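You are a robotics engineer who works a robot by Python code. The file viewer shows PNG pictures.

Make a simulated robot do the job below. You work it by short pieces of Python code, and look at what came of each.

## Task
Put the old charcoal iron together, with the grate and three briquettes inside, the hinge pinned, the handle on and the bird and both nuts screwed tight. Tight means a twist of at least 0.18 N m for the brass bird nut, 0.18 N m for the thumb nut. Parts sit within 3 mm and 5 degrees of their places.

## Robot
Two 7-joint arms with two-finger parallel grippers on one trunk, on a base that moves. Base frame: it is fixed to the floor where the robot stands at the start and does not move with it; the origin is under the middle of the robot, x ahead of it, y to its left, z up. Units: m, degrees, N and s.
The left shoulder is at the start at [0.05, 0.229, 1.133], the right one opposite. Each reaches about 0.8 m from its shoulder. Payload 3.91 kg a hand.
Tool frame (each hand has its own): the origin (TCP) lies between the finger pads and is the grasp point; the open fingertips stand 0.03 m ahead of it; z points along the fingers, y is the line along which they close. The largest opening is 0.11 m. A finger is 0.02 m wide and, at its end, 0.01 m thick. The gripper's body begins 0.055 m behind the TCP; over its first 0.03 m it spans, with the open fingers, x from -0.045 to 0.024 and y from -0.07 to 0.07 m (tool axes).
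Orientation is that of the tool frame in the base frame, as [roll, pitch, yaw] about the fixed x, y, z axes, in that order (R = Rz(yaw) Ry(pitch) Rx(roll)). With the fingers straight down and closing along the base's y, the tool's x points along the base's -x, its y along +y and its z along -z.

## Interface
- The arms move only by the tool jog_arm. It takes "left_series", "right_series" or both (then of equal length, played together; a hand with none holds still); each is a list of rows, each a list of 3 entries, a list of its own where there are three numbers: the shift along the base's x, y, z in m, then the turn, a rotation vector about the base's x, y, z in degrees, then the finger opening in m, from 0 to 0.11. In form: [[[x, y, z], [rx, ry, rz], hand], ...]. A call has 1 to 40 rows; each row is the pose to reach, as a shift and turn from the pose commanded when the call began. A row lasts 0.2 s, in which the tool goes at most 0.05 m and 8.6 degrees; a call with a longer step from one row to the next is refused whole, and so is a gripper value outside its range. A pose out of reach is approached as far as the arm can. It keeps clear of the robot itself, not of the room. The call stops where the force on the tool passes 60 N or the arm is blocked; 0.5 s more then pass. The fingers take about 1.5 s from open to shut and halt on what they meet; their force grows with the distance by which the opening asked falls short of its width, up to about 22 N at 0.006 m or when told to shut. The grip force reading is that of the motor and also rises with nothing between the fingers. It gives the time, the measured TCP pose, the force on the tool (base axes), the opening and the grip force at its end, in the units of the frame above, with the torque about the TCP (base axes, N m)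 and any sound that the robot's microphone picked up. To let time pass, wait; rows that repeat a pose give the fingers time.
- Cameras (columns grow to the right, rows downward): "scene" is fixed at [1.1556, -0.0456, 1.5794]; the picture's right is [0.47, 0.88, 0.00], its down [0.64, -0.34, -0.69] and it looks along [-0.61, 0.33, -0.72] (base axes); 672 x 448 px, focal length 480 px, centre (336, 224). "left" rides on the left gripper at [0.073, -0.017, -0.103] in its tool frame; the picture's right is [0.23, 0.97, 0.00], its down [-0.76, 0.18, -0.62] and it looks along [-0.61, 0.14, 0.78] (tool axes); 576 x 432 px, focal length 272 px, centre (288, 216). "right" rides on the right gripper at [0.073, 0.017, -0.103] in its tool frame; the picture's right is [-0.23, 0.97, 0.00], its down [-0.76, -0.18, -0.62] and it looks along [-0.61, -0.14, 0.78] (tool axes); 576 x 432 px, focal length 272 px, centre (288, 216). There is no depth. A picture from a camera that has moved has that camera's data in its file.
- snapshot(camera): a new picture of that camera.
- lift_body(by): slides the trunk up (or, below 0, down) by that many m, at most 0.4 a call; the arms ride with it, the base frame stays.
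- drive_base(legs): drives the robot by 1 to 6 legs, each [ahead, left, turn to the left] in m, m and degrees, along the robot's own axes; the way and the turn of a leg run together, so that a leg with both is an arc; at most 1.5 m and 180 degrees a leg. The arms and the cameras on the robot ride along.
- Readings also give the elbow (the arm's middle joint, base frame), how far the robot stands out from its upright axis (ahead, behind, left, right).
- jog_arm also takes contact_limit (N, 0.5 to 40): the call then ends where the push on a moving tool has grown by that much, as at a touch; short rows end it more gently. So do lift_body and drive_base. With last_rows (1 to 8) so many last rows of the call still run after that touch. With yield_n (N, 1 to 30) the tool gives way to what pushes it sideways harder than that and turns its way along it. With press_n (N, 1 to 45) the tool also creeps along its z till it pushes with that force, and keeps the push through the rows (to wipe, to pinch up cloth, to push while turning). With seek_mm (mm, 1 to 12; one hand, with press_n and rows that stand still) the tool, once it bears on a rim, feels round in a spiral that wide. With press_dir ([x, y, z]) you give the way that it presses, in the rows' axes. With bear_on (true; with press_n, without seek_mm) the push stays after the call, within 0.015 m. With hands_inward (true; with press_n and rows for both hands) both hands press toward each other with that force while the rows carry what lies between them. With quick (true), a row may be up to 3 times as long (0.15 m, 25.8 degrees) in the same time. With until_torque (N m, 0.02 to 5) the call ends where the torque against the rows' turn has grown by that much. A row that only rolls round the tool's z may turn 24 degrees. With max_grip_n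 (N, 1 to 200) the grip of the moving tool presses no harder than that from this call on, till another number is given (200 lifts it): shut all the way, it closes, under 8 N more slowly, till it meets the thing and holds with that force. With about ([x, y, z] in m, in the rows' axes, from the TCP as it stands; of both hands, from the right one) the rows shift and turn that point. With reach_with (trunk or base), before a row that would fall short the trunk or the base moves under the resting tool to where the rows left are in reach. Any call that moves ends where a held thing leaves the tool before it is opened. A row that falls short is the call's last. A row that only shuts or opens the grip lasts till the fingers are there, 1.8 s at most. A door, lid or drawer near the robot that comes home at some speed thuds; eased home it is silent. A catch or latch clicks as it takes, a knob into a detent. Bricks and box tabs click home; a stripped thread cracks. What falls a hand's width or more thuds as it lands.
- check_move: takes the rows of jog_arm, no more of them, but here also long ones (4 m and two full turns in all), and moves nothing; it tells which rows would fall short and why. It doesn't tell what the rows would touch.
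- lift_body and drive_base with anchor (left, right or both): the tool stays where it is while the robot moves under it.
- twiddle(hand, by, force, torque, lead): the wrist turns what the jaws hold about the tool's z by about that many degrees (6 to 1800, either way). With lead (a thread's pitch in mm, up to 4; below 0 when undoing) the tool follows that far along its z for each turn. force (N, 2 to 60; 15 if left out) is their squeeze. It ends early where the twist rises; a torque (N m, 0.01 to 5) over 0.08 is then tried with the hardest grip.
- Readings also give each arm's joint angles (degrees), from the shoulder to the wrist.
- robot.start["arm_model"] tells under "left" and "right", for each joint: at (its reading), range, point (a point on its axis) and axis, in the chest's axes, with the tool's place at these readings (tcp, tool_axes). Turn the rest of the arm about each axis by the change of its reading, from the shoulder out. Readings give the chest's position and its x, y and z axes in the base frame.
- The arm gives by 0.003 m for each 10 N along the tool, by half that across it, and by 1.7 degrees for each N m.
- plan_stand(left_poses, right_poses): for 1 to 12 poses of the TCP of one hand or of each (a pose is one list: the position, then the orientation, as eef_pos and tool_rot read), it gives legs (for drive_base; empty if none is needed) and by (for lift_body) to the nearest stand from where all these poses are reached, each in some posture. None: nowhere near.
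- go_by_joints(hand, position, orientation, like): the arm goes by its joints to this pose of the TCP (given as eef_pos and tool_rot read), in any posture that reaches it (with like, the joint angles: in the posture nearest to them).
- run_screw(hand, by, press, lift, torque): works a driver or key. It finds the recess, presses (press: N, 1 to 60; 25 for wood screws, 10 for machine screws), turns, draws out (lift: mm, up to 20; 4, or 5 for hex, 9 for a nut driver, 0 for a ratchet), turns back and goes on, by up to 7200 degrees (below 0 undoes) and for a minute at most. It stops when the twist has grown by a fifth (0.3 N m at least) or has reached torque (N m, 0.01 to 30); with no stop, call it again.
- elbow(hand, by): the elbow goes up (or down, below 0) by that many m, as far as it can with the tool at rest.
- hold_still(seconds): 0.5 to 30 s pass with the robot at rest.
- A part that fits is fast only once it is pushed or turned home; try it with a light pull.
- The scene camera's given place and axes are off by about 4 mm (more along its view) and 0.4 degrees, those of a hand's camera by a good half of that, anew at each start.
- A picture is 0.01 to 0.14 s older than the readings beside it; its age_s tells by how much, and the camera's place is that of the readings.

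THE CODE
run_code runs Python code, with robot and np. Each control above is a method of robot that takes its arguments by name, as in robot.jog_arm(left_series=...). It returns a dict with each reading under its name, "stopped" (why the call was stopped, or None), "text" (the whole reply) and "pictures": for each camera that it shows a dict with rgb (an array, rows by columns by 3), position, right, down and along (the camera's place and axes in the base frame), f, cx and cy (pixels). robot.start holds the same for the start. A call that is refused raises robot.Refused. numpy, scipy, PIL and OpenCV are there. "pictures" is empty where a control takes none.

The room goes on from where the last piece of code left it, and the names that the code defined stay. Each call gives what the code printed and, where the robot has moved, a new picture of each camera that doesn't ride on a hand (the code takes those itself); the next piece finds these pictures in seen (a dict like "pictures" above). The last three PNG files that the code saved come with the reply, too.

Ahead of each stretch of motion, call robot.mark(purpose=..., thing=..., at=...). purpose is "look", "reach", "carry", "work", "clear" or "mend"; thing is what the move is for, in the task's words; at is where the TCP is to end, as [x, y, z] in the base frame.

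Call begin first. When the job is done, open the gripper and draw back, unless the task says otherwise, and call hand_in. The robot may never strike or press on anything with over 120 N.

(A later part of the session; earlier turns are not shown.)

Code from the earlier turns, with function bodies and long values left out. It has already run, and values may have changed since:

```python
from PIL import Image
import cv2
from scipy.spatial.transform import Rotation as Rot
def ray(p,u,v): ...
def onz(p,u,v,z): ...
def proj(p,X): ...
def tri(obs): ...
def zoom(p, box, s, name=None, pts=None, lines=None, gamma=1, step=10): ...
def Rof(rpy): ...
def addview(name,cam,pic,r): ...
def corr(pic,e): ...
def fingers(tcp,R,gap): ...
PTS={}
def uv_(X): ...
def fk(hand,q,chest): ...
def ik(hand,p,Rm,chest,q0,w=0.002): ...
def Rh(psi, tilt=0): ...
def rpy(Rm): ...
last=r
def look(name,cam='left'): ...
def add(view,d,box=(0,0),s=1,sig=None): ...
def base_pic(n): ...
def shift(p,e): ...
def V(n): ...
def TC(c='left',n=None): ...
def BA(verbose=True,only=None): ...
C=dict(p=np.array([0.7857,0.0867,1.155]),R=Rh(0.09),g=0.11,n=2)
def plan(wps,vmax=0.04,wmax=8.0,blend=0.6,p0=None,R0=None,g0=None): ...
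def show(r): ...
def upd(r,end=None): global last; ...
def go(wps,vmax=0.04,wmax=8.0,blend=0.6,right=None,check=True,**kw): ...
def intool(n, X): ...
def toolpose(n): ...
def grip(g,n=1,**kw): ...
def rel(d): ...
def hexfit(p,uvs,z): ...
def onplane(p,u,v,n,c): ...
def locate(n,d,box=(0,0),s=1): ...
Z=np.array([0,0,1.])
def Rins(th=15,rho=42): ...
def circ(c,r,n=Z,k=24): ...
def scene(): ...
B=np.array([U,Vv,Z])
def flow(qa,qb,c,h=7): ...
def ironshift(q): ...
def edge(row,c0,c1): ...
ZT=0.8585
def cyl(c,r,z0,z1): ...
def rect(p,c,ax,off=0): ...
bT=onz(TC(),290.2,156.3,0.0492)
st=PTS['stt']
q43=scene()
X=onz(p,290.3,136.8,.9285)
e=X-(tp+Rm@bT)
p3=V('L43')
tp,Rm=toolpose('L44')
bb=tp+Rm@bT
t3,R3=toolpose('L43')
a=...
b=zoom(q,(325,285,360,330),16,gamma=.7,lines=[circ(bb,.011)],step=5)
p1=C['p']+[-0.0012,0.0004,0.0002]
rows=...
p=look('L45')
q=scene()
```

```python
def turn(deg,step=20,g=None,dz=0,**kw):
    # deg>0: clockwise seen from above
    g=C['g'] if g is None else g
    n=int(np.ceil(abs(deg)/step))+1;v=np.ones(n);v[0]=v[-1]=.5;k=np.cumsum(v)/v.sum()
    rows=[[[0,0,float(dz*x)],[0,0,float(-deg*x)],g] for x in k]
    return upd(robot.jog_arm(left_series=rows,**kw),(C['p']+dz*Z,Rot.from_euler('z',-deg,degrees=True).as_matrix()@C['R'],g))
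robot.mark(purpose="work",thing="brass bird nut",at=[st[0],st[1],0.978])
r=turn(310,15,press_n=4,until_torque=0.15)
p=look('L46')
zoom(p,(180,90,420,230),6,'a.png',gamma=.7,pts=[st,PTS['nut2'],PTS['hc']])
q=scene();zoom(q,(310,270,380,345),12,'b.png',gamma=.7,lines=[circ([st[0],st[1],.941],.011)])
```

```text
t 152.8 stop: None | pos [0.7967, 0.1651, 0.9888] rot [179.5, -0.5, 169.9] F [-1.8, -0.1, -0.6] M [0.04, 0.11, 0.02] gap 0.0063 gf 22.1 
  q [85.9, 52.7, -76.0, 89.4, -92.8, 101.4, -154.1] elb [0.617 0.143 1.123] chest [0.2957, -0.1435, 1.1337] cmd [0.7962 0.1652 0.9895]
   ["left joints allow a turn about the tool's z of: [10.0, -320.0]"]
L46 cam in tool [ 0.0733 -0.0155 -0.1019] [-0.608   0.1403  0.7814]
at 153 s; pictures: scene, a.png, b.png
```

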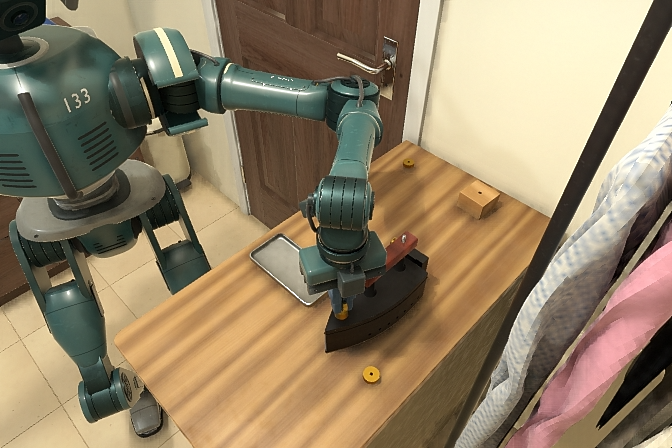

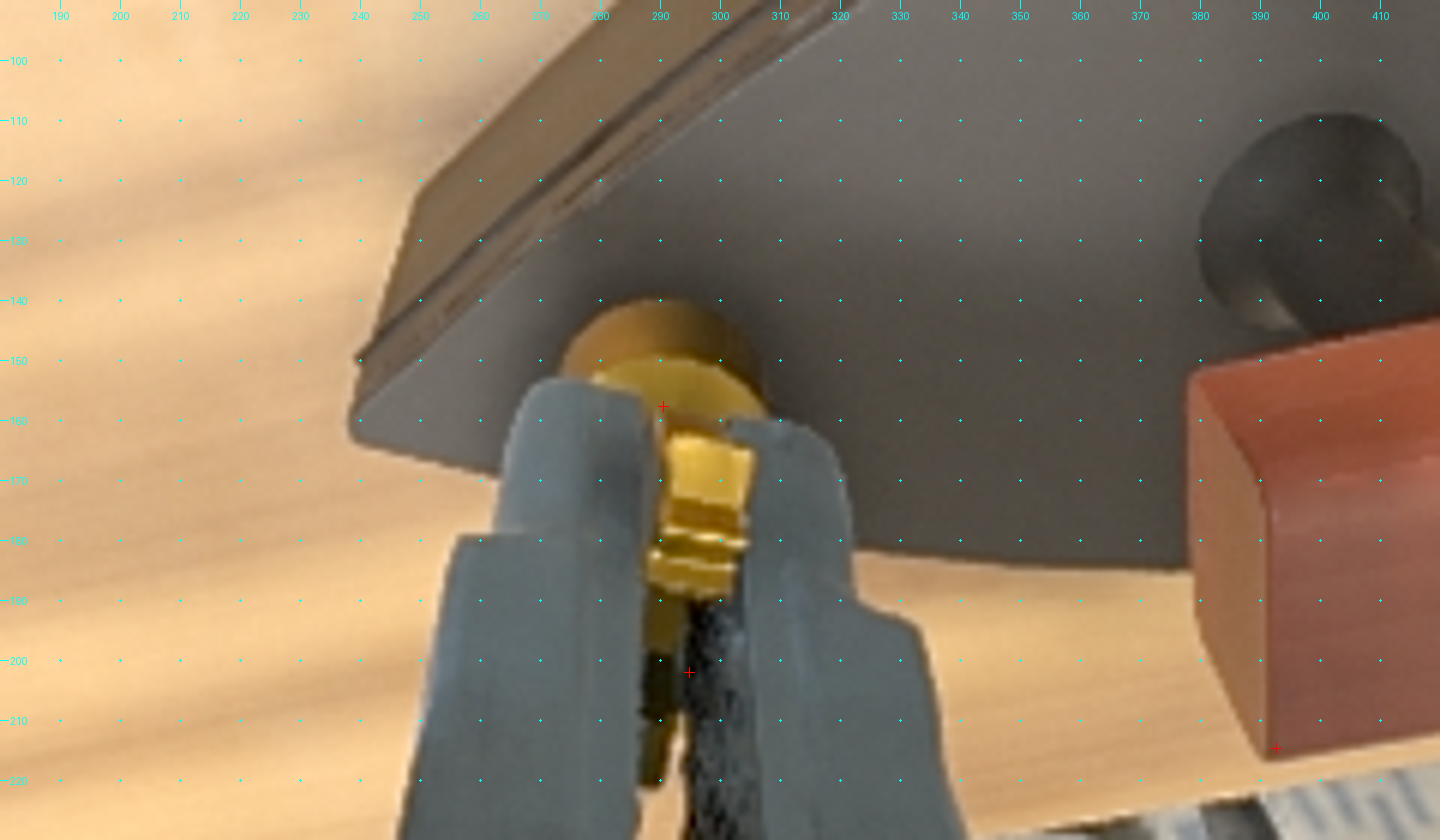

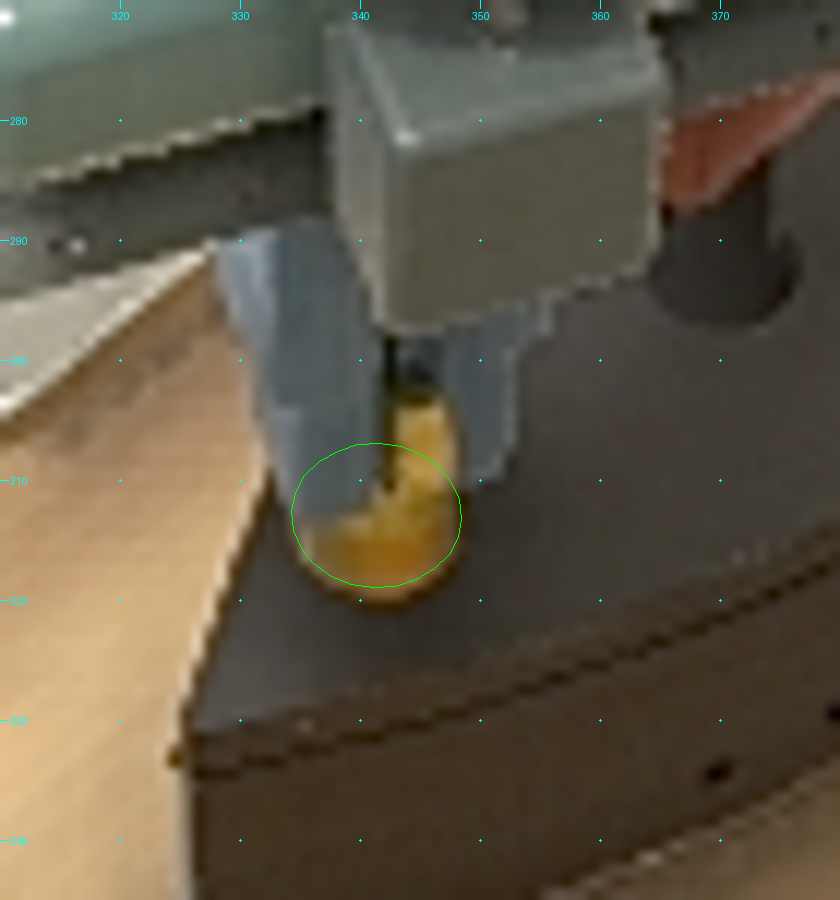

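```python
def pull(h=0.003,lim=3):
    rows=[[[0,0,float(z)],[0,0,0],C['g']] for z in np.arange(0.00075,h+1e-6,0.00075)]
    return upd(robot.jog_arm(left_series=rows,contact_limit=lim),(C['p']+h*Z,C['R'],C['g']))
r=pull()
```

```text
t 153.8 stop: None | pos [0.7975, 0.1658, 0.9917] rot [179.6, -0.3, 170.0] F [0.5, 0.2, -0.4] M [0.02, -0.02, 0.01] gap 0.0063 gf 22.4 
  q [86.3, 52.7, -75.8, 89.4, -92.7, 101.6, -153.9] elb [0.619 0.143 1.127] chest [0.2959, -0.1435, 1.1338] cmd [0.7967 0.1654 0.9922]
   ["left joints allow a turn about the tool's z of: [10.0, -320.0]"]
at 154 s; pictures: scene
```

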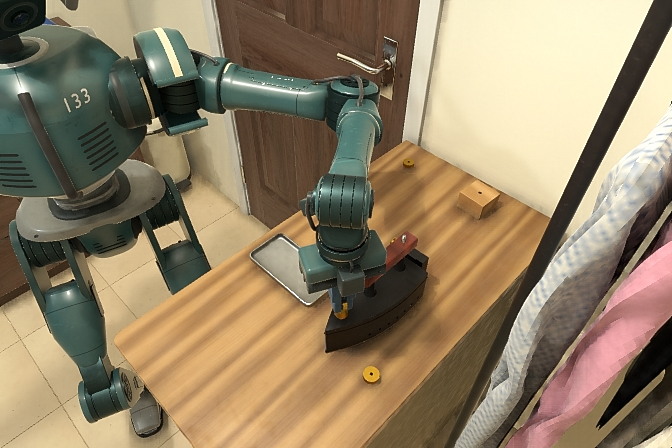

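```python
p=look('L47');q47=scene()
zoom(p,(220,95,340,195),11,'a.png',gamma=.7,pts=[st,PTS['tipbot'],PTS['tip']],step=5)
zoom(V('L46'),(220,95,340,195),11,'b.png',gamma=.7,pts=[st,PTS['tipbot'],PTS['tip']],step=5)
zoom(q47,(325,285,360,330),16,'c.png',gamma=.7,lines=[circ([st[0],st[1],C['p'][2]-.0492],.011)])
```

```text
L47 cam in tool [ 0.0737 -0.0167 -0.1029] [-0.6071  0.1417  0.7818]
at 154 s; pictures: a.png, b.png, c.png
```

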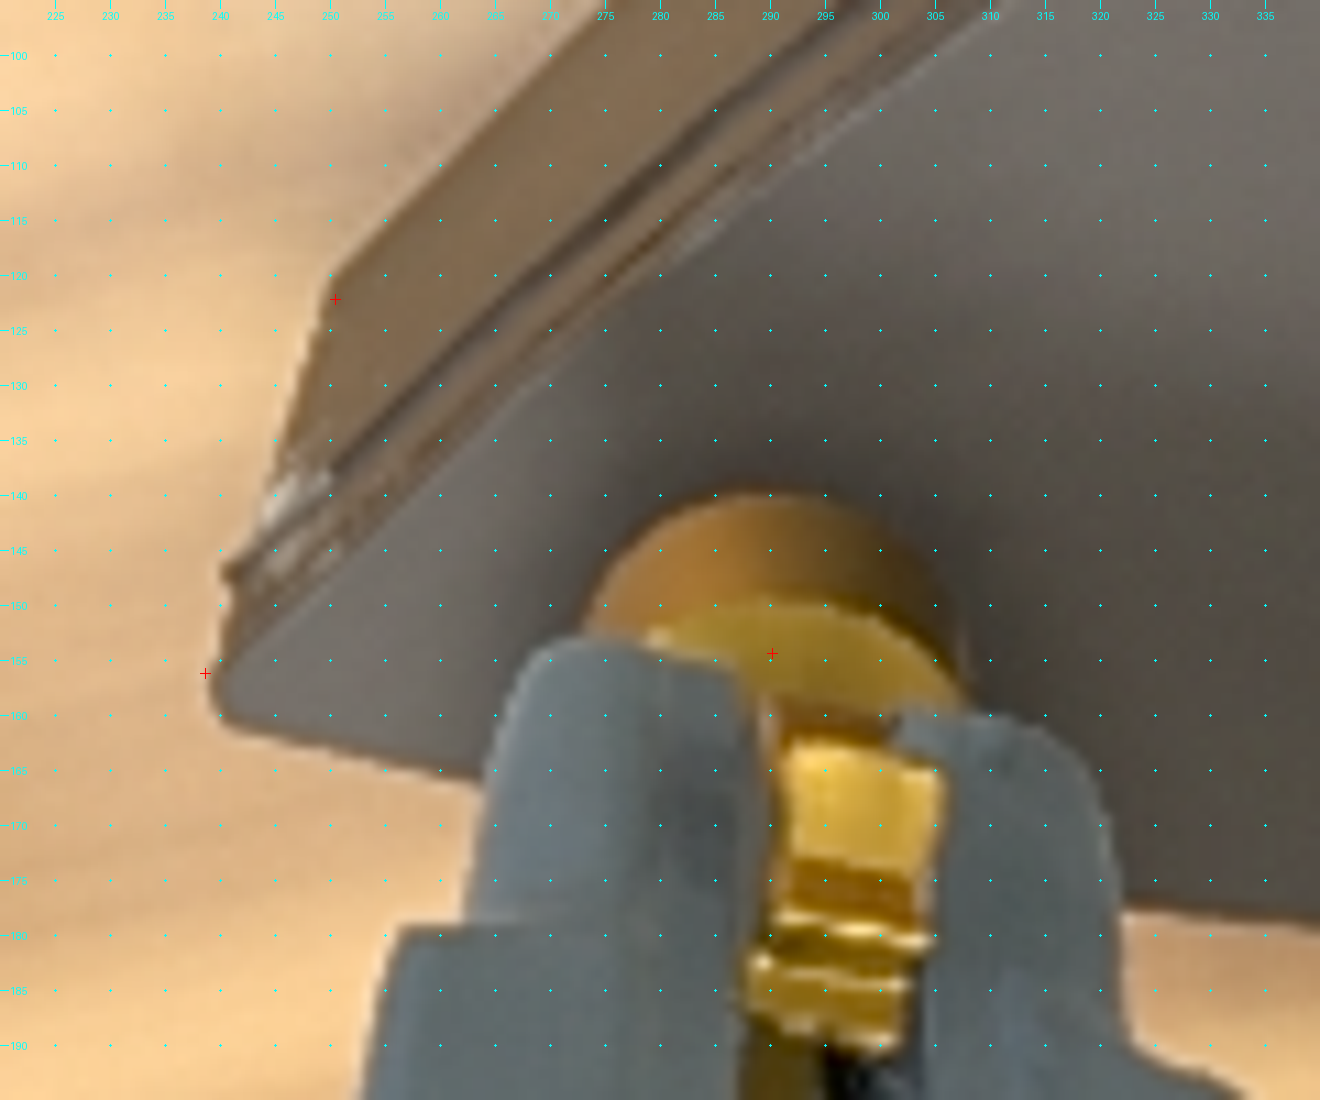

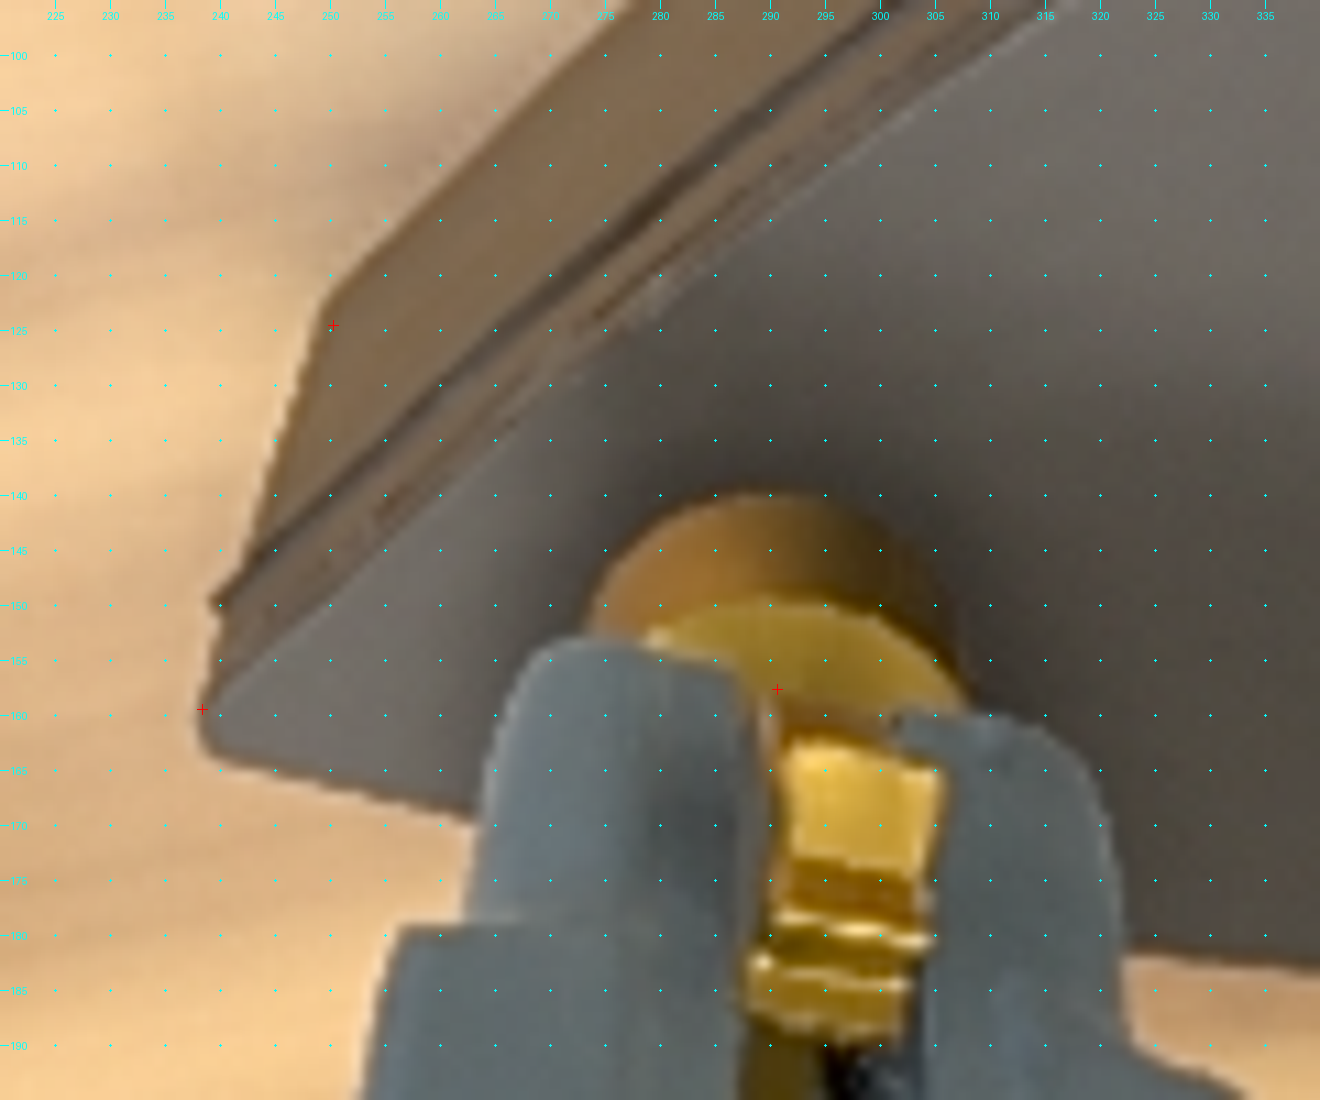

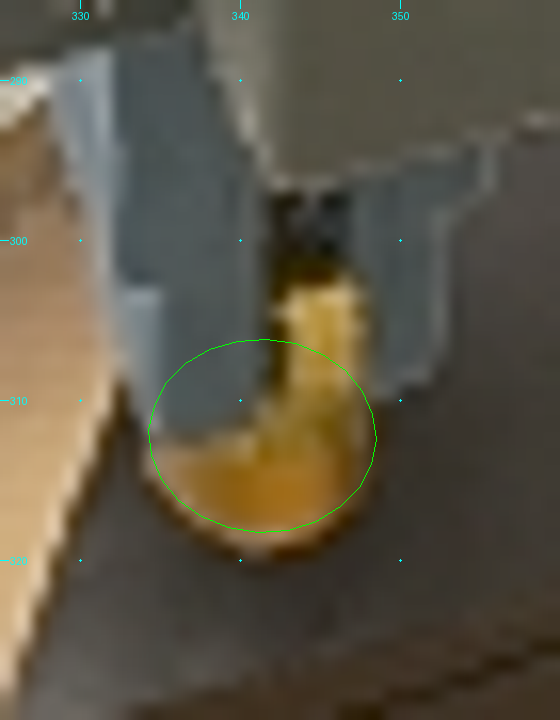

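```python
robot.mark(purpose="mend",thing="brass bird nut",at=[st[0],st[1],0.988])
k=np.cumsum([12]+[22.3]*13);rows=[[[0,0,0],[0,0,float(a)],0.0] for a in k]+[[[-0.0014,0.0007,0],[0,0,310.],0.0]]
r=upd(robot.jog_arm(left_series=rows),(C['p']+[-0.0014,0.0007,0],Rot.from_euler('z',310,degrees=True).as_matrix()@C['R'],0.0))
r=upd(robot.jog_arm(left_series=[[[0,0,0],[0,0,0],0.0]]*5,press_n=8,seek_mm=2.5))
p=look('L48')
zoom(p,(220,90,420,230),7,'a.png',gamma=.7,pts=[st,PTS['nut2'],PTS['hc']])
q=scene();zoom(q,(325,285,360,330),16,'b.png',gamma=.7,lines=[circ([st[0],st[1],C['p'][2]-.0492],.011)])
```

```text
t 157.3 stop: None | pos [0.7951, 0.1652, 0.9929] rot [179.8, -0.4, 119.9] F [-1.6, -0.1, 0.2] M [0.01, 0.02, -0.01] gap 0.0063 gf 21.6 
  q [82.4, 52.4, -70.2, 89.9, -95.1, 103.9, 155.9] elb [0.617 0.143 1.114] chest [0.2959, -0.1434, 1.1335] cmd [0.7952 0.1659 0.9924]
   ["left joints allow a turn about the tool's z of: [320.0, -10.0]"]
t 174.5 stop: None | pos [0.7945, 0.1654, 0.9826] rot [179.9, -0.2, 119.0] F [3.0, 3.4, 8.3] M [0.07, 0.1, 0.01] gap 0.0064 gf 21.5 
  q [80.5, 52.4, -69.3, 90.4, -96.0, 103.3, 155.1] elb [0.619 0.143 1.107] chest [0.2957, -0.1434, 1.1335] cmd [0.7945 0.1654 0.9826]
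   ["left joints allow a turn about the tool's z of: [320.0, -10.0]", 'the left tool went since the first touch: [-0.0006, -0.0006, -0.0003]', 'left_mean force: [0.6, -0.15, 6.71]']
L48 cam in tool [ 0.0732 -0.0169 -0.1031] [-0.6079  0.1415  0.7812]
at 175 s; pictures: scene, a.png, b.png
```

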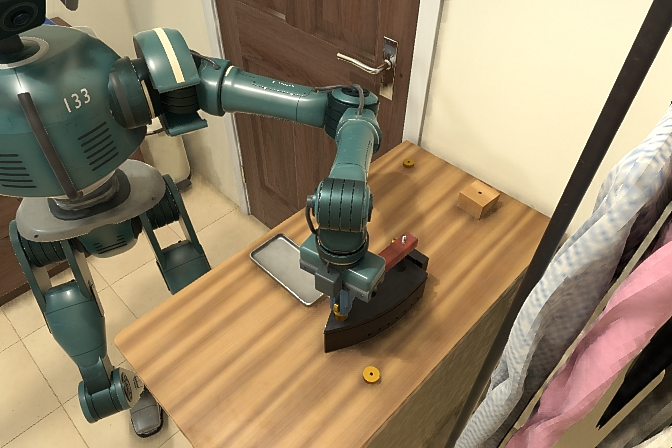

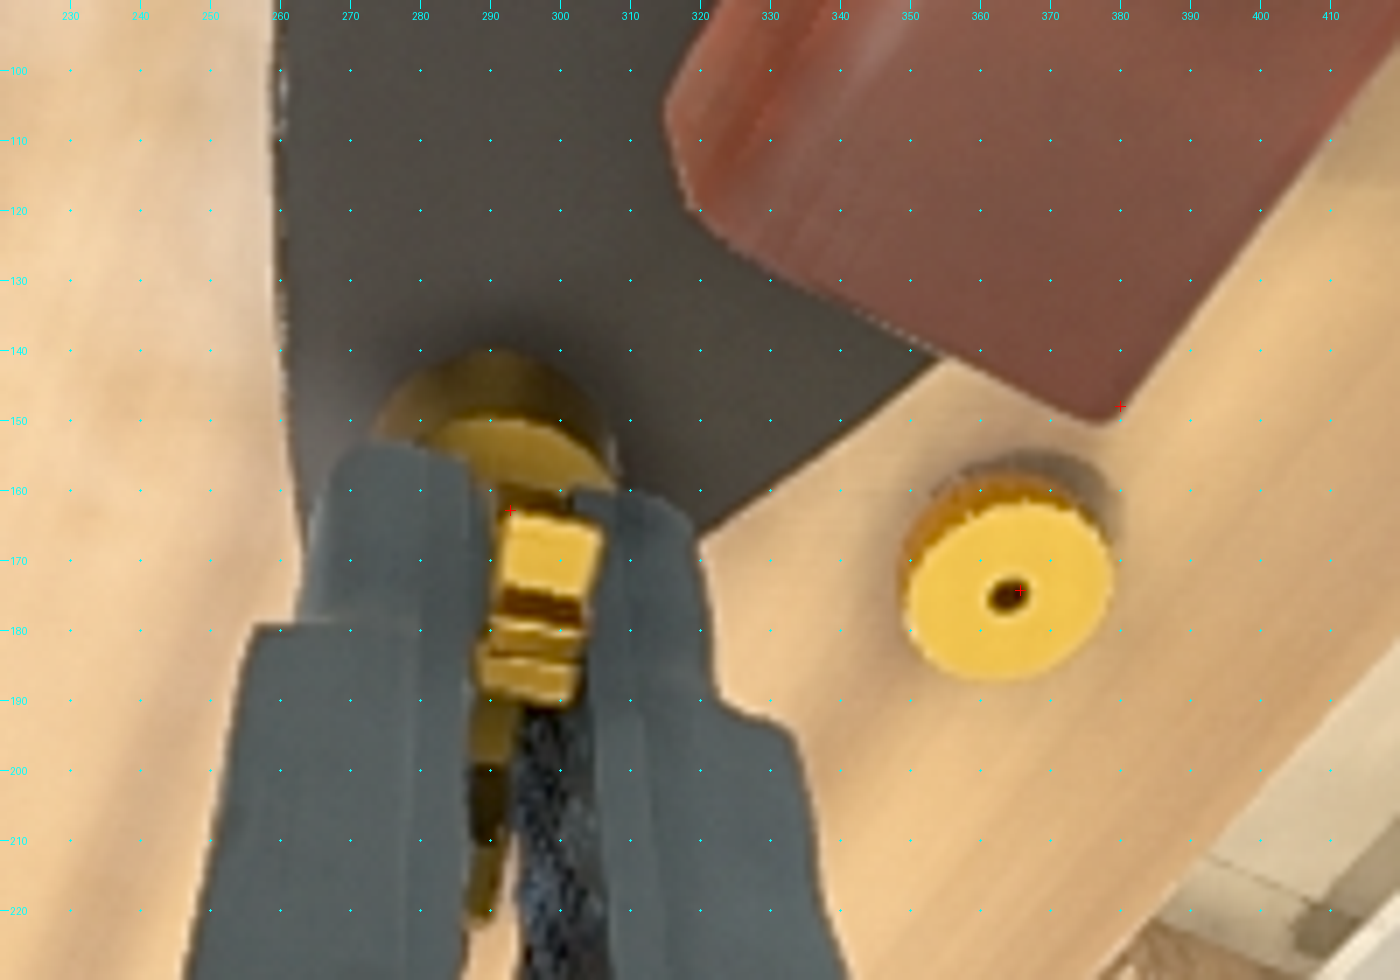

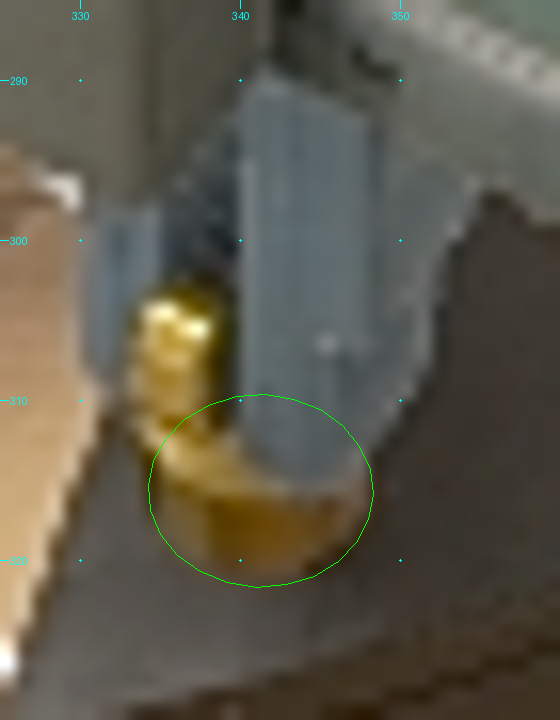

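```python
robot.mark(purpose="work",thing="brass bird nut",at=[st[0],st[1],0.978])
sh=[0.0005,0.0005,0]
rows=[[sh,[0,0,-6.],0.0]]+[[sh,[0,0,float(-a)],0.0] for a in list(np.arange(22,305,16))+[310]]
r=upd(robot.jog_arm(left_series=rows,press_n=4,until_torque=0.15))
r=pull(0.0023)
q=scene();ironshift(q)
```

```text
t 179.0 stop: None | pos [0.7957, 0.1656, 0.9823] rot [179.9, -0.2, 170.0] F [3.4, 3.5, 4.1] M [0.0, 0.11, 0.02] gap 0.0063 gf 22.3 
  q [82.4, 52.8, -72.1, 90.1, -94.6, 102.0, -154.0] elb [0.616 0.143 1.111] chest [0.2959, -0.1433, 1.1335] cmd [0.7957 0.1656 0.9823]
   ["left joints allow a turn about the tool's z of: [10.0, -320.0]"]
t 179.7 stop: None | pos [0.7957, 0.1656, 0.9823] rot [179.9, -0.2, 169.9] F [3.8, 3.7, 0.7] M [0.03, 0.01, 0.05] gap 0.0063 gf 21.8 
  q [82.5, 52.8, -72.1, 90.2, -94.6, 102.1, -154.0] elb [0.616 0.143 1.111] chest [0.2961, -0.1431, 1.1334] cmd [0.7957 0.1656 0.9846]
   ["left joints allow a turn about the tool's z of: [10.0, -320.0]"]
tipbot [ 0.994 -0.9   -0.6  ] [-1.8 -0.3  0. ]
lug2_b [0.881 1.1   1.3  ] [ 3.1 -1.   0. ]
at 180 s; pictures: scene
```

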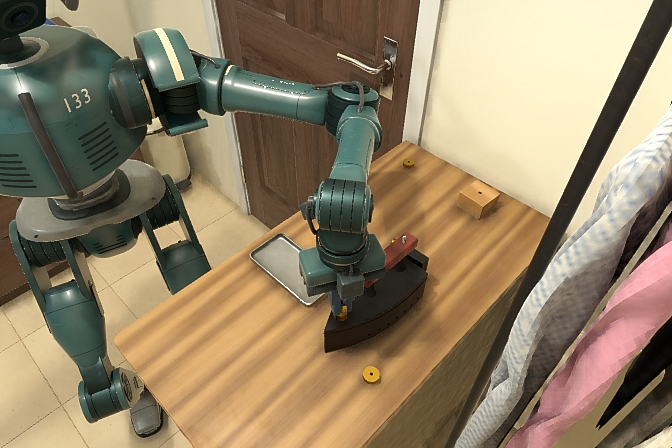

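```python
def back(deg,g,sh=(0,0,0)):
    sh=[float(x) for x in sh];n=int(np.ceil(deg/23))+1;v=np.ones(n);v[0]=v[-1]=.5;k=np.cumsum(v)/v.sum()
    rows=[[[0,0,0],[0,0,0],g]]+([[sh,[0,0,5.],g]] if any(sh) else [])+[[sh,[0,0,float(deg*x)],g] for x in k]
    return upd(robot.jog_arm(left_series=rows),(C['p']+sh,Rot.from_euler('z',deg,degrees=True).as_matrix()@C['R'],g))
r=grip(0.047);C['p']=np.array(r['left_eef_pos']);C['n']=1
p=look('L49');q=scene()
t=TC('left','L49')
zoom(t,(220,100,400,240),7,'a.png',gamma=.7,lines=[circ([0,0,.0492],.011),circ([0,0,.0372],.011)])
zoom(q,(310,280,380,345),12,'b.png',gamma=.7)
```

```text
t 181.1 stop: None | pos [0.7957, 0.1657, 0.9823] rot [180.0, -0.2, 169.7] F [0.7, -0.1, -0.8] M [-0.01, 0.0, 0.03] gap 0.0465 gf 0.1 
  q [82.4, 52.8, -72.1, 90.1, -94.6, 102.0, -154.3] elb [0.616 0.143 1.111] chest [0.2959, -0.1435, 1.1335] cmd [0.7957 0.1656 0.9834]
   ["left joints allow a turn about the tool's z of: [10.0, -320.0]", 'left_mean force: [0.07, 0.21, -0.05]']
L49 cam in tool [ 0.073  -0.0168 -0.1039] [-0.6067  0.141   0.7825]
at 181 s; pictures: scene, a.png, b.png
```

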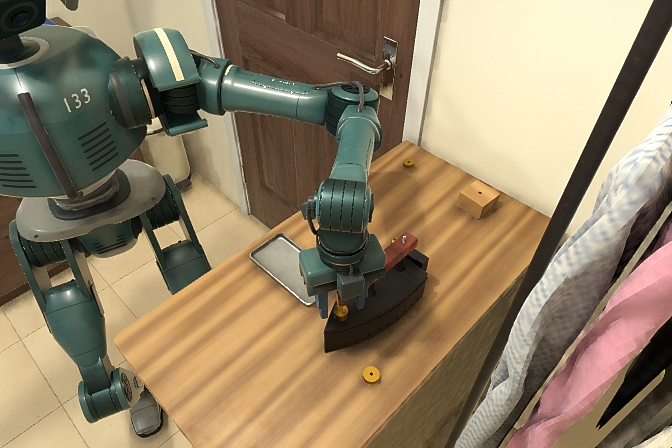

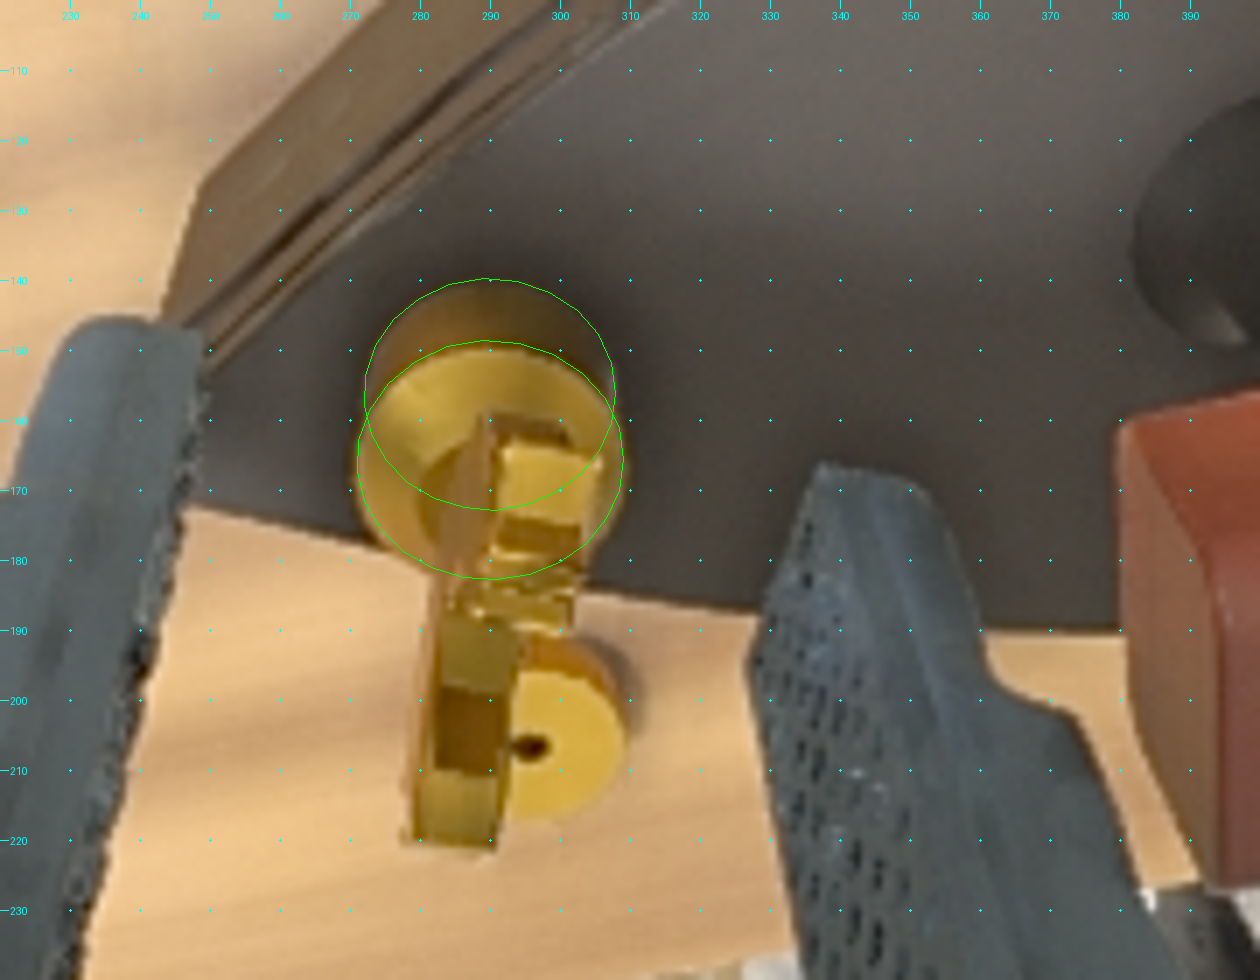

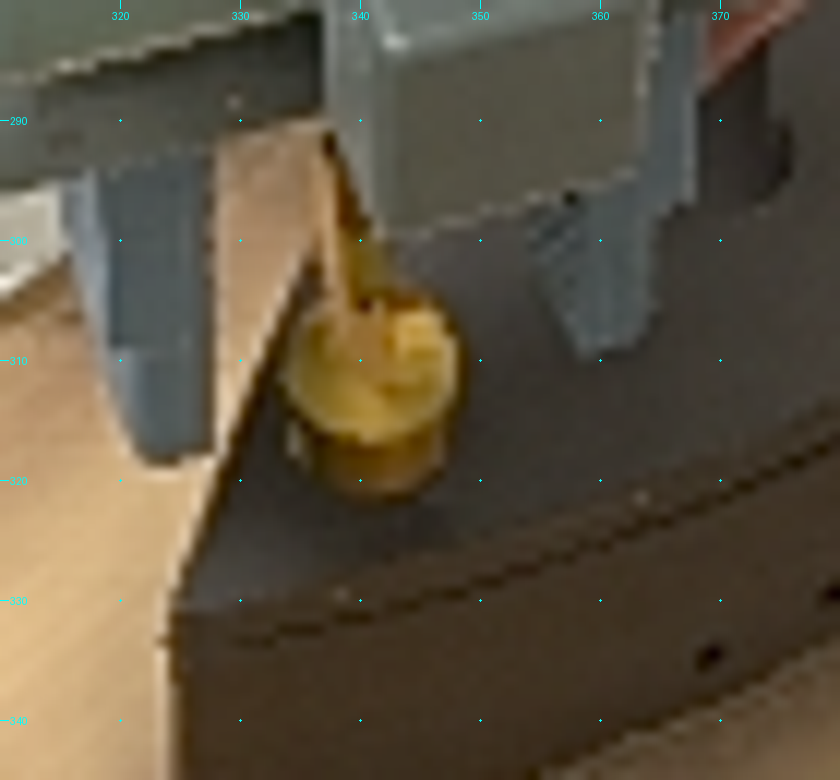

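```python
def stroke(fw=333,gopen=0.047,tq=0.15,step=20,first=False):
    q7=last['left_joint angles'][6];deg=167-q7
    n=int(np.ceil(deg/23))+1;v=np.ones(n);v[0]=v[-1]=.5;k=np.cumsum(v)/v.sum()
    rows=([] if first else [[[0,0,0],[0,0,0],gopen]])+[[[0,0,0],[0,0,float(deg*x)],gopen] for x in k]+[[[0,0,0],[0,0,float(deg)],0.0]]
    r=upd(robot.jog_arm(left_series=rows),(C['p'],Rot.from_euler('z',deg,degrees=True).as_matrix()@C['R'],0.0))
    if r['stopped'] or r['left_finger_gap']>0.0085: print('not closed flat');return r
    return turn(fw,step,press_n=3,until_torque=tq)
r=stroke(first=True)
p=look('L50');q=scene()
zoom(p,(220,100,400,240),5,'a.png',gamma=.7,pts=[PTS['nut2']])
ironshift(q)
```

```text
t 185.4 stop: None | pos [0.7944, 0.1632, 0.9819] rot [179.8, -0.1, 131.5] F [4.1, 2.6, -0.1] M [-0.01, 0.01, -0.02] gap 0.0065 gf 22.0 
  q [75.6, 51.2, -62.1, 90.6, -99.4, 106.5, 167.2] elb [0.62  0.14  1.091] chest [0.2963, -0.1432, 1.1335] cmd [0.7957 0.1657 0.9823]
   ["left joints allow a turn about the tool's z of: [340.0, 0.0]"]
t 189.5 stop: None | pos [0.7947, 0.1642, 0.9807] rot [179.9, -0.2, 158.4] F [4.4, 3.1, 2.4] M [-0.09, -0.12, 0.0] gap 0.0065 gf 22.3 
  q [80.7, 52.5, -69.8, 90.3, -95.8, 103.0, -165.4] elb [0.617 0.143 1.109] chest [0.2961, -0.1432, 1.1335] cmd [0.7957 0.1657 0.9823]
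   ["left joints allow a turn about the tool's z of: [0.0, -340.0]"]
L50 cam in tool [ 0.0735 -0.0149 -0.104 ] [-0.6075  0.1419  0.7815]
tipbot [ 0.99 -1.2  -0.7 ] [-2.3 -0.5  0. ]
lug2_b [0.881 1.    1.4  ] [ 3.1 -1.3  0. ]
at 189 s; pictures: scene, a.png
```

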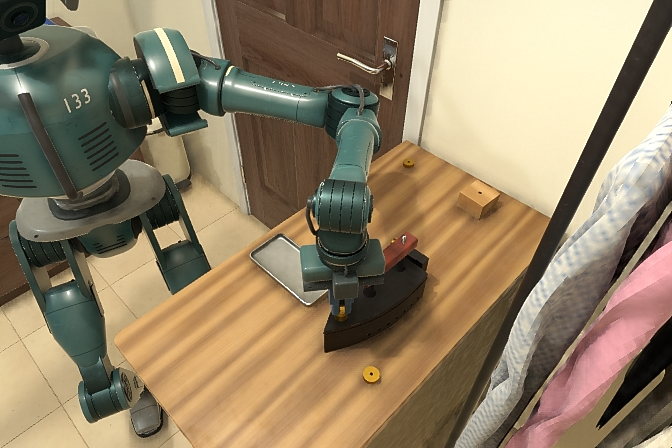

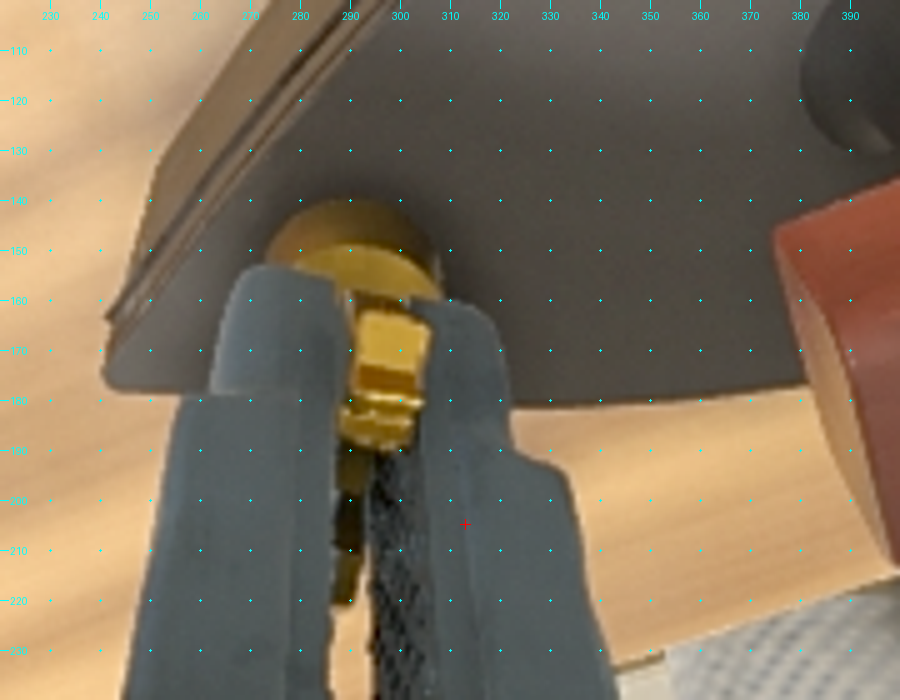

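```python
def stroke(sh=(0,0,0),fw=333,gopen=0.047,tq=0.15,step=20):
    sh=[float(x) for x in sh];q7=last['left_joint angles'][6];deg=167-q7
    n=int(np.ceil((deg-8)/23.3))+1;v=np.ones(n);v[-1]=.5;k=8+(deg-8)*np.cumsum(v)/v.sum()
    rows=[[[0,0,0],[0,0,0],gopen],[sh,[0,0,8.],gopen]]+[[sh,[0,0,float(x)],gopen] for x in k]+[[sh,[0,0,float(deg)],0.0]]
    r=upd(robot.jog_arm(left_series=rows),(C['p']+sh,Rot.from_euler('z',deg,degrees=True).as_matrix()@C['R'],0.0))
    if r['stopped'] or r['left_finger_gap']>0.0085 or abs(r['left_moment'][2])>0.12: print('not closed flat / tight');return r
    return turn(fw,step,press_n=3,until_torque=tq)
r=stroke((0.0013,0.0009,0))
p=look('L51');q=scene()
zoom(p,(220,100,400,240),5,'a.png',gamma=.7,pts=[PTS['nut2']])
ironshift(q)
```

```text
t 195.0 stop: None | pos [0.7945, 0.164, 0.9807] rot [-179.9, -0.2, 130.8] F [-1.2, 0.3, 4.0] M [0.0, -0.02, -0.04] gap 0.0065 gf 22.2 
  q [75.7, 51.0, -62.4, 90.1, -99.3, 106.6, 166.3] elb [0.617 0.141 1.09 ] chest [0.2955, -0.1436, 1.1336] cmd [0.797  0.1666 0.9823]
   ["left joints allow a turn about the tool's z of: [330.0, 0.0]"]
t 199.0 stop: None | pos [0.7956, 0.1646, 0.9801] rot [-179.9, -0.3, 157.3] F [0.8, -0.4, 2.9] M [0.02, 0.04, 0.06] gap 0.0064 gf 22.1 
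  q [80.8, 52.5, -70.1, 90.0, -95.5, 102.8, -166.8] elb [0.617 0.145 1.109] chest [0.2958, -0.1436, 1.1336] cmd [0.797  0.1666 0.9823]
   ["left joints allow a turn about the tool's z of: [0.0, -340.0]"]
L51 cam in tool [ 0.0738 -0.0149 -0.1022] [-0.6071  0.1437  0.7816]
tipbot [ 0.991 -1.2   -0.7  ] [-2.3 -0.5  0. ]
lug2_b [0.88 1.   1.4 ] [ 3.1 -1.3  0. ]
at 199 s; pictures: scene, a.png
```

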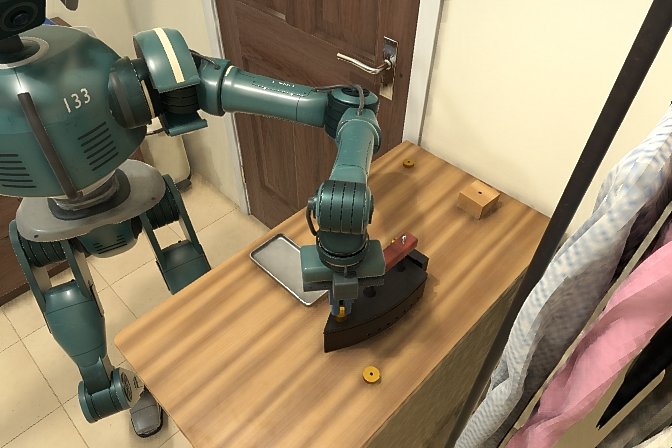

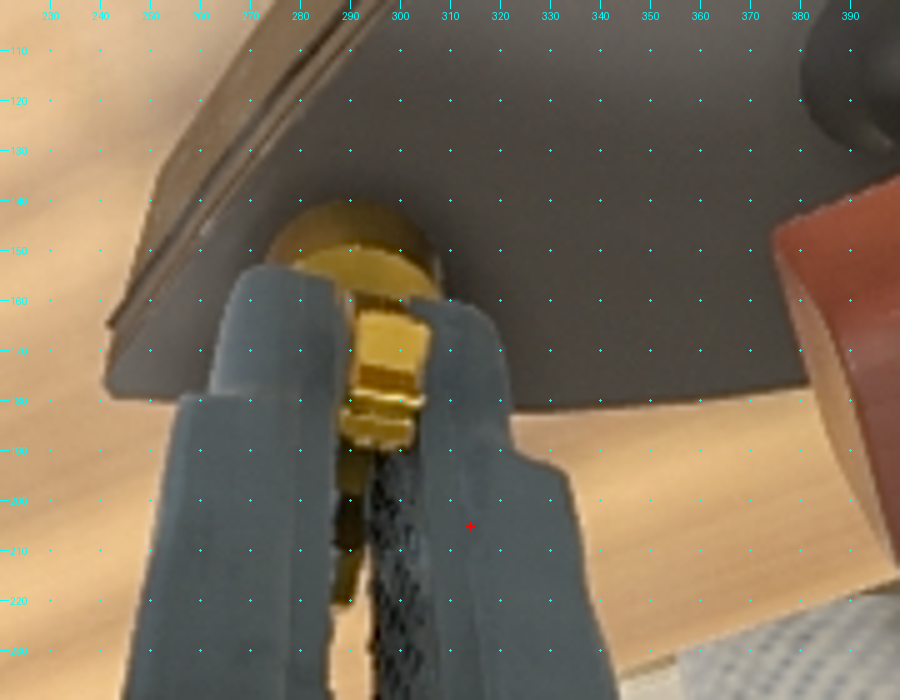

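```python
for i in range(3):
    r=stroke((0,0,0.0004),step=18)
    if r['stopped'] or r['left_joint angles'][6]>0 or abs(r['left_moment'][2])>0.12: break
p=look('L52');q=scene()
zoom(p,(220,100,400,240),5,'a.png',gamma=.7,pts=[PTS['nut2']])
zoom(q,(310,280,380,345),10,'b.png',gamma=.7)
ironshift(q)
```

```text
t 204.4 stop: None | pos [0.7955, 0.1645, 0.98] rot [-180.0, -0.1, 131.1] F [-1.4, -0.9, 1.0] M [-0.03, 0.0, 0.01] gap 0.0065 gf 22.2 
  q [76.2, 51.3, -63.4, 90.2, -98.8, 105.8, 166.7] elb [0.615 0.139 1.093] chest [0.2957, -0.1436, 1.1338] cmd [0.7962 0.1656 0.9814]
   ["left joints allow a turn about the tool's z of: [340.0, 0.0]"]
t 208.9 stop: None | pos [0.7945, 0.1654, 0.9789] rot [-180.0, -0.3, 158.1] F [-0.6, 0.3, 2.1] M [-0.01, 0.02, 0.06] gap 0.0064 gf 22.2 
  q [80.9, 52.6, -70.5, 90.2, -95.5, 102.4, -165.8] elb [0.616 0.144 1.109] chest [0.2957, -0.1436, 1.1338] cmd [0.7957 0.1655 0.9805]
   ["left joints allow a turn about the tool's z of: [0.0, -340.0]"]
t 214.0 stop: None | pos [0.7943, 0.1653, 0.9787] rot [180.0, -0.3, 131.2] F [-0.8, -1.0, 0.2] M [0.03, 0.0, -0.03] gap 0.0065 gf 22.3 
  q [75.9, 51.3, -63.2, 90.3, -99.0, 105.8, 166.8] elb [0.617 0.137 1.092] chest [0.2958, -0.1435, 1.134] cmd [0.7953 0.1655 0.9804]
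   ["left joints allow a turn about the tool's z of: [340.0, 0.0]"]
t 215.2 stop: stopped in row 4 (left hand): the torque grew by the amount asked; the commanded pose is now the measured one | pos [0.7942, 0.1652, 0.9787] rot [180.0, -0.3, 108.7] F [0.5, 0.4, -0.3] M [0.01, 0.0, -0.13] gap 0.0065 gf 21.6 
  q [76.2, 51.4, -63.6, 90.5, -98.9, 105.6, 144.6] elb [0.62  0.14  1.091] chest [0.2959, -0.1435, 1.1339] cmd [0.7942 0.1652 0.9787]
   ["left joints allow a turn about the tool's z of: [310.0, -30.0]", 'stopped in row 4 (left hand): the torque grew by the amount asked; the commanded pose is now the measured one']
L52 cam in tool [ 0.0738 -0.0164 -0.1034] [-0.6077  0.1418  0.7813]
tipbot [ 0.991 -1.2   -0.6  ] [-2.2 -0.6  0. ]
lug2_b [0.879 0.9   1.5  ] [ 3.1 -1.6  0. ]
at 215 s; pictures: scene, a.png, b.png
```

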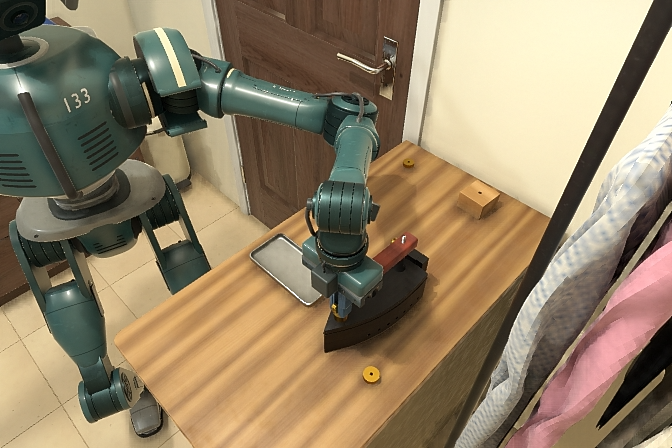

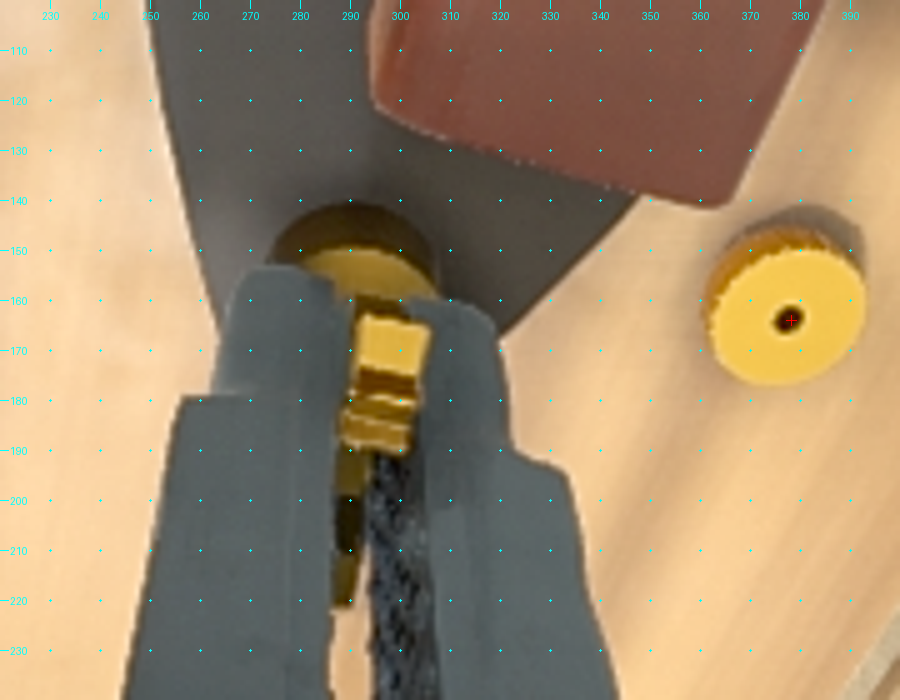

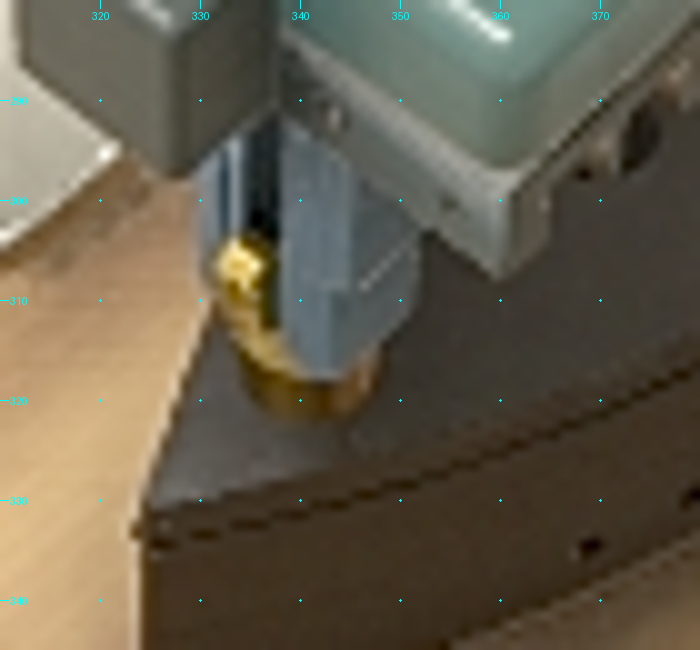

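```python
r=turn(30,2,until_torque=0.42)
q=scene();ironshift(q)
```

```text
t 219.2 stop: stopped in row 9 (left hand): the torque grew by the amount asked; the commanded pose is now the measured one | pos [0.7941, 0.1652, 0.9786] rot [-179.8, -0.3, 95.5] F [-0.3, -0.1, 0.6] M [-0.03, -0.06, 0.05] gap 0.0065 gf 21.8 
  q [76.4, 51.5, -64.0, 90.4, -98.7, 105.5, 131.2] elb [0.617 0.138 1.092] chest [0.2959, -0.1435, 1.1339] cmd [0.7941 0.1652 0.9786]
   ["left joints allow a turn about the tool's z of: [300.0, -40.0]", 'stopped in row 9 (left hand): the torque grew by the amount asked; the commanded pose is now the measured one']
tipbot [ 0.992 -1.2   -0.6  ] [-2.2 -0.6  0. ]
lug2_b [0.88 1.   1.5 ] [ 3.2 -1.5  0. ]
at 219 s; pictures: scene
```

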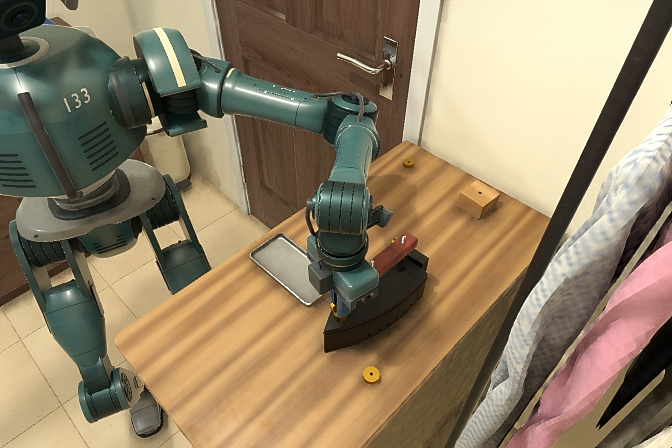

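```python
r=upd(robot.jog_arm(left_series=[[[0,0,0],[0,0,-0.8],0.0],[[0,0,0],[0,0,-1.5],0.0]]),(C['p'],Rot.from_euler('z',-1.5,degrees=True).as_matrix()@C['R'],0.0))
p=look('L53')
zoom(p,(345,135,405,190),14,'a.png',lines=[circ(PTS['nut2'],.0135),circ(PTS['nut2']-[0,0,.008],.0135)])
zoom(V('scene'),(395,150,425,178),24,'b.png',lines=[circ(PTS['nut1'],.0135),circ(PTS['nut1']-[0,0,.008],.0135),circ(PTS['nut1']*[1,1,0]+[0,0,ZT],.006)])
print(PTS['nut1'],PTS['nut2'])
```

```text
t 220.0 stop: None | pos [0.7941, 0.1652, 0.9786] rot [-179.8, -0.3, 94.8] F [-1.3, -0.5, -0.2] M [-0.02, -0.02, 0.43] gap 0.0065 gf 21.4 
  q [76.4, 51.5, -64.0, 90.4, -98.7, 105.5, 130.6] elb [0.617 0.138 1.092] chest [0.2959, -0.1435, 1.134] cmd [0.7941 0.1652 0.9786]
   ["left joints allow a turn about the tool's z of: [300.0, -40.0]"]
L53 cam in tool [ 0.0733 -0.0178 -0.1034] [-0.6059  0.1441  0.7823]
[0.46902394 0.52640885 0.8714507 ] [0.87712255 0.17638989 0.87236485]
at 220 s; pictures: scene, a.png, b.png
```

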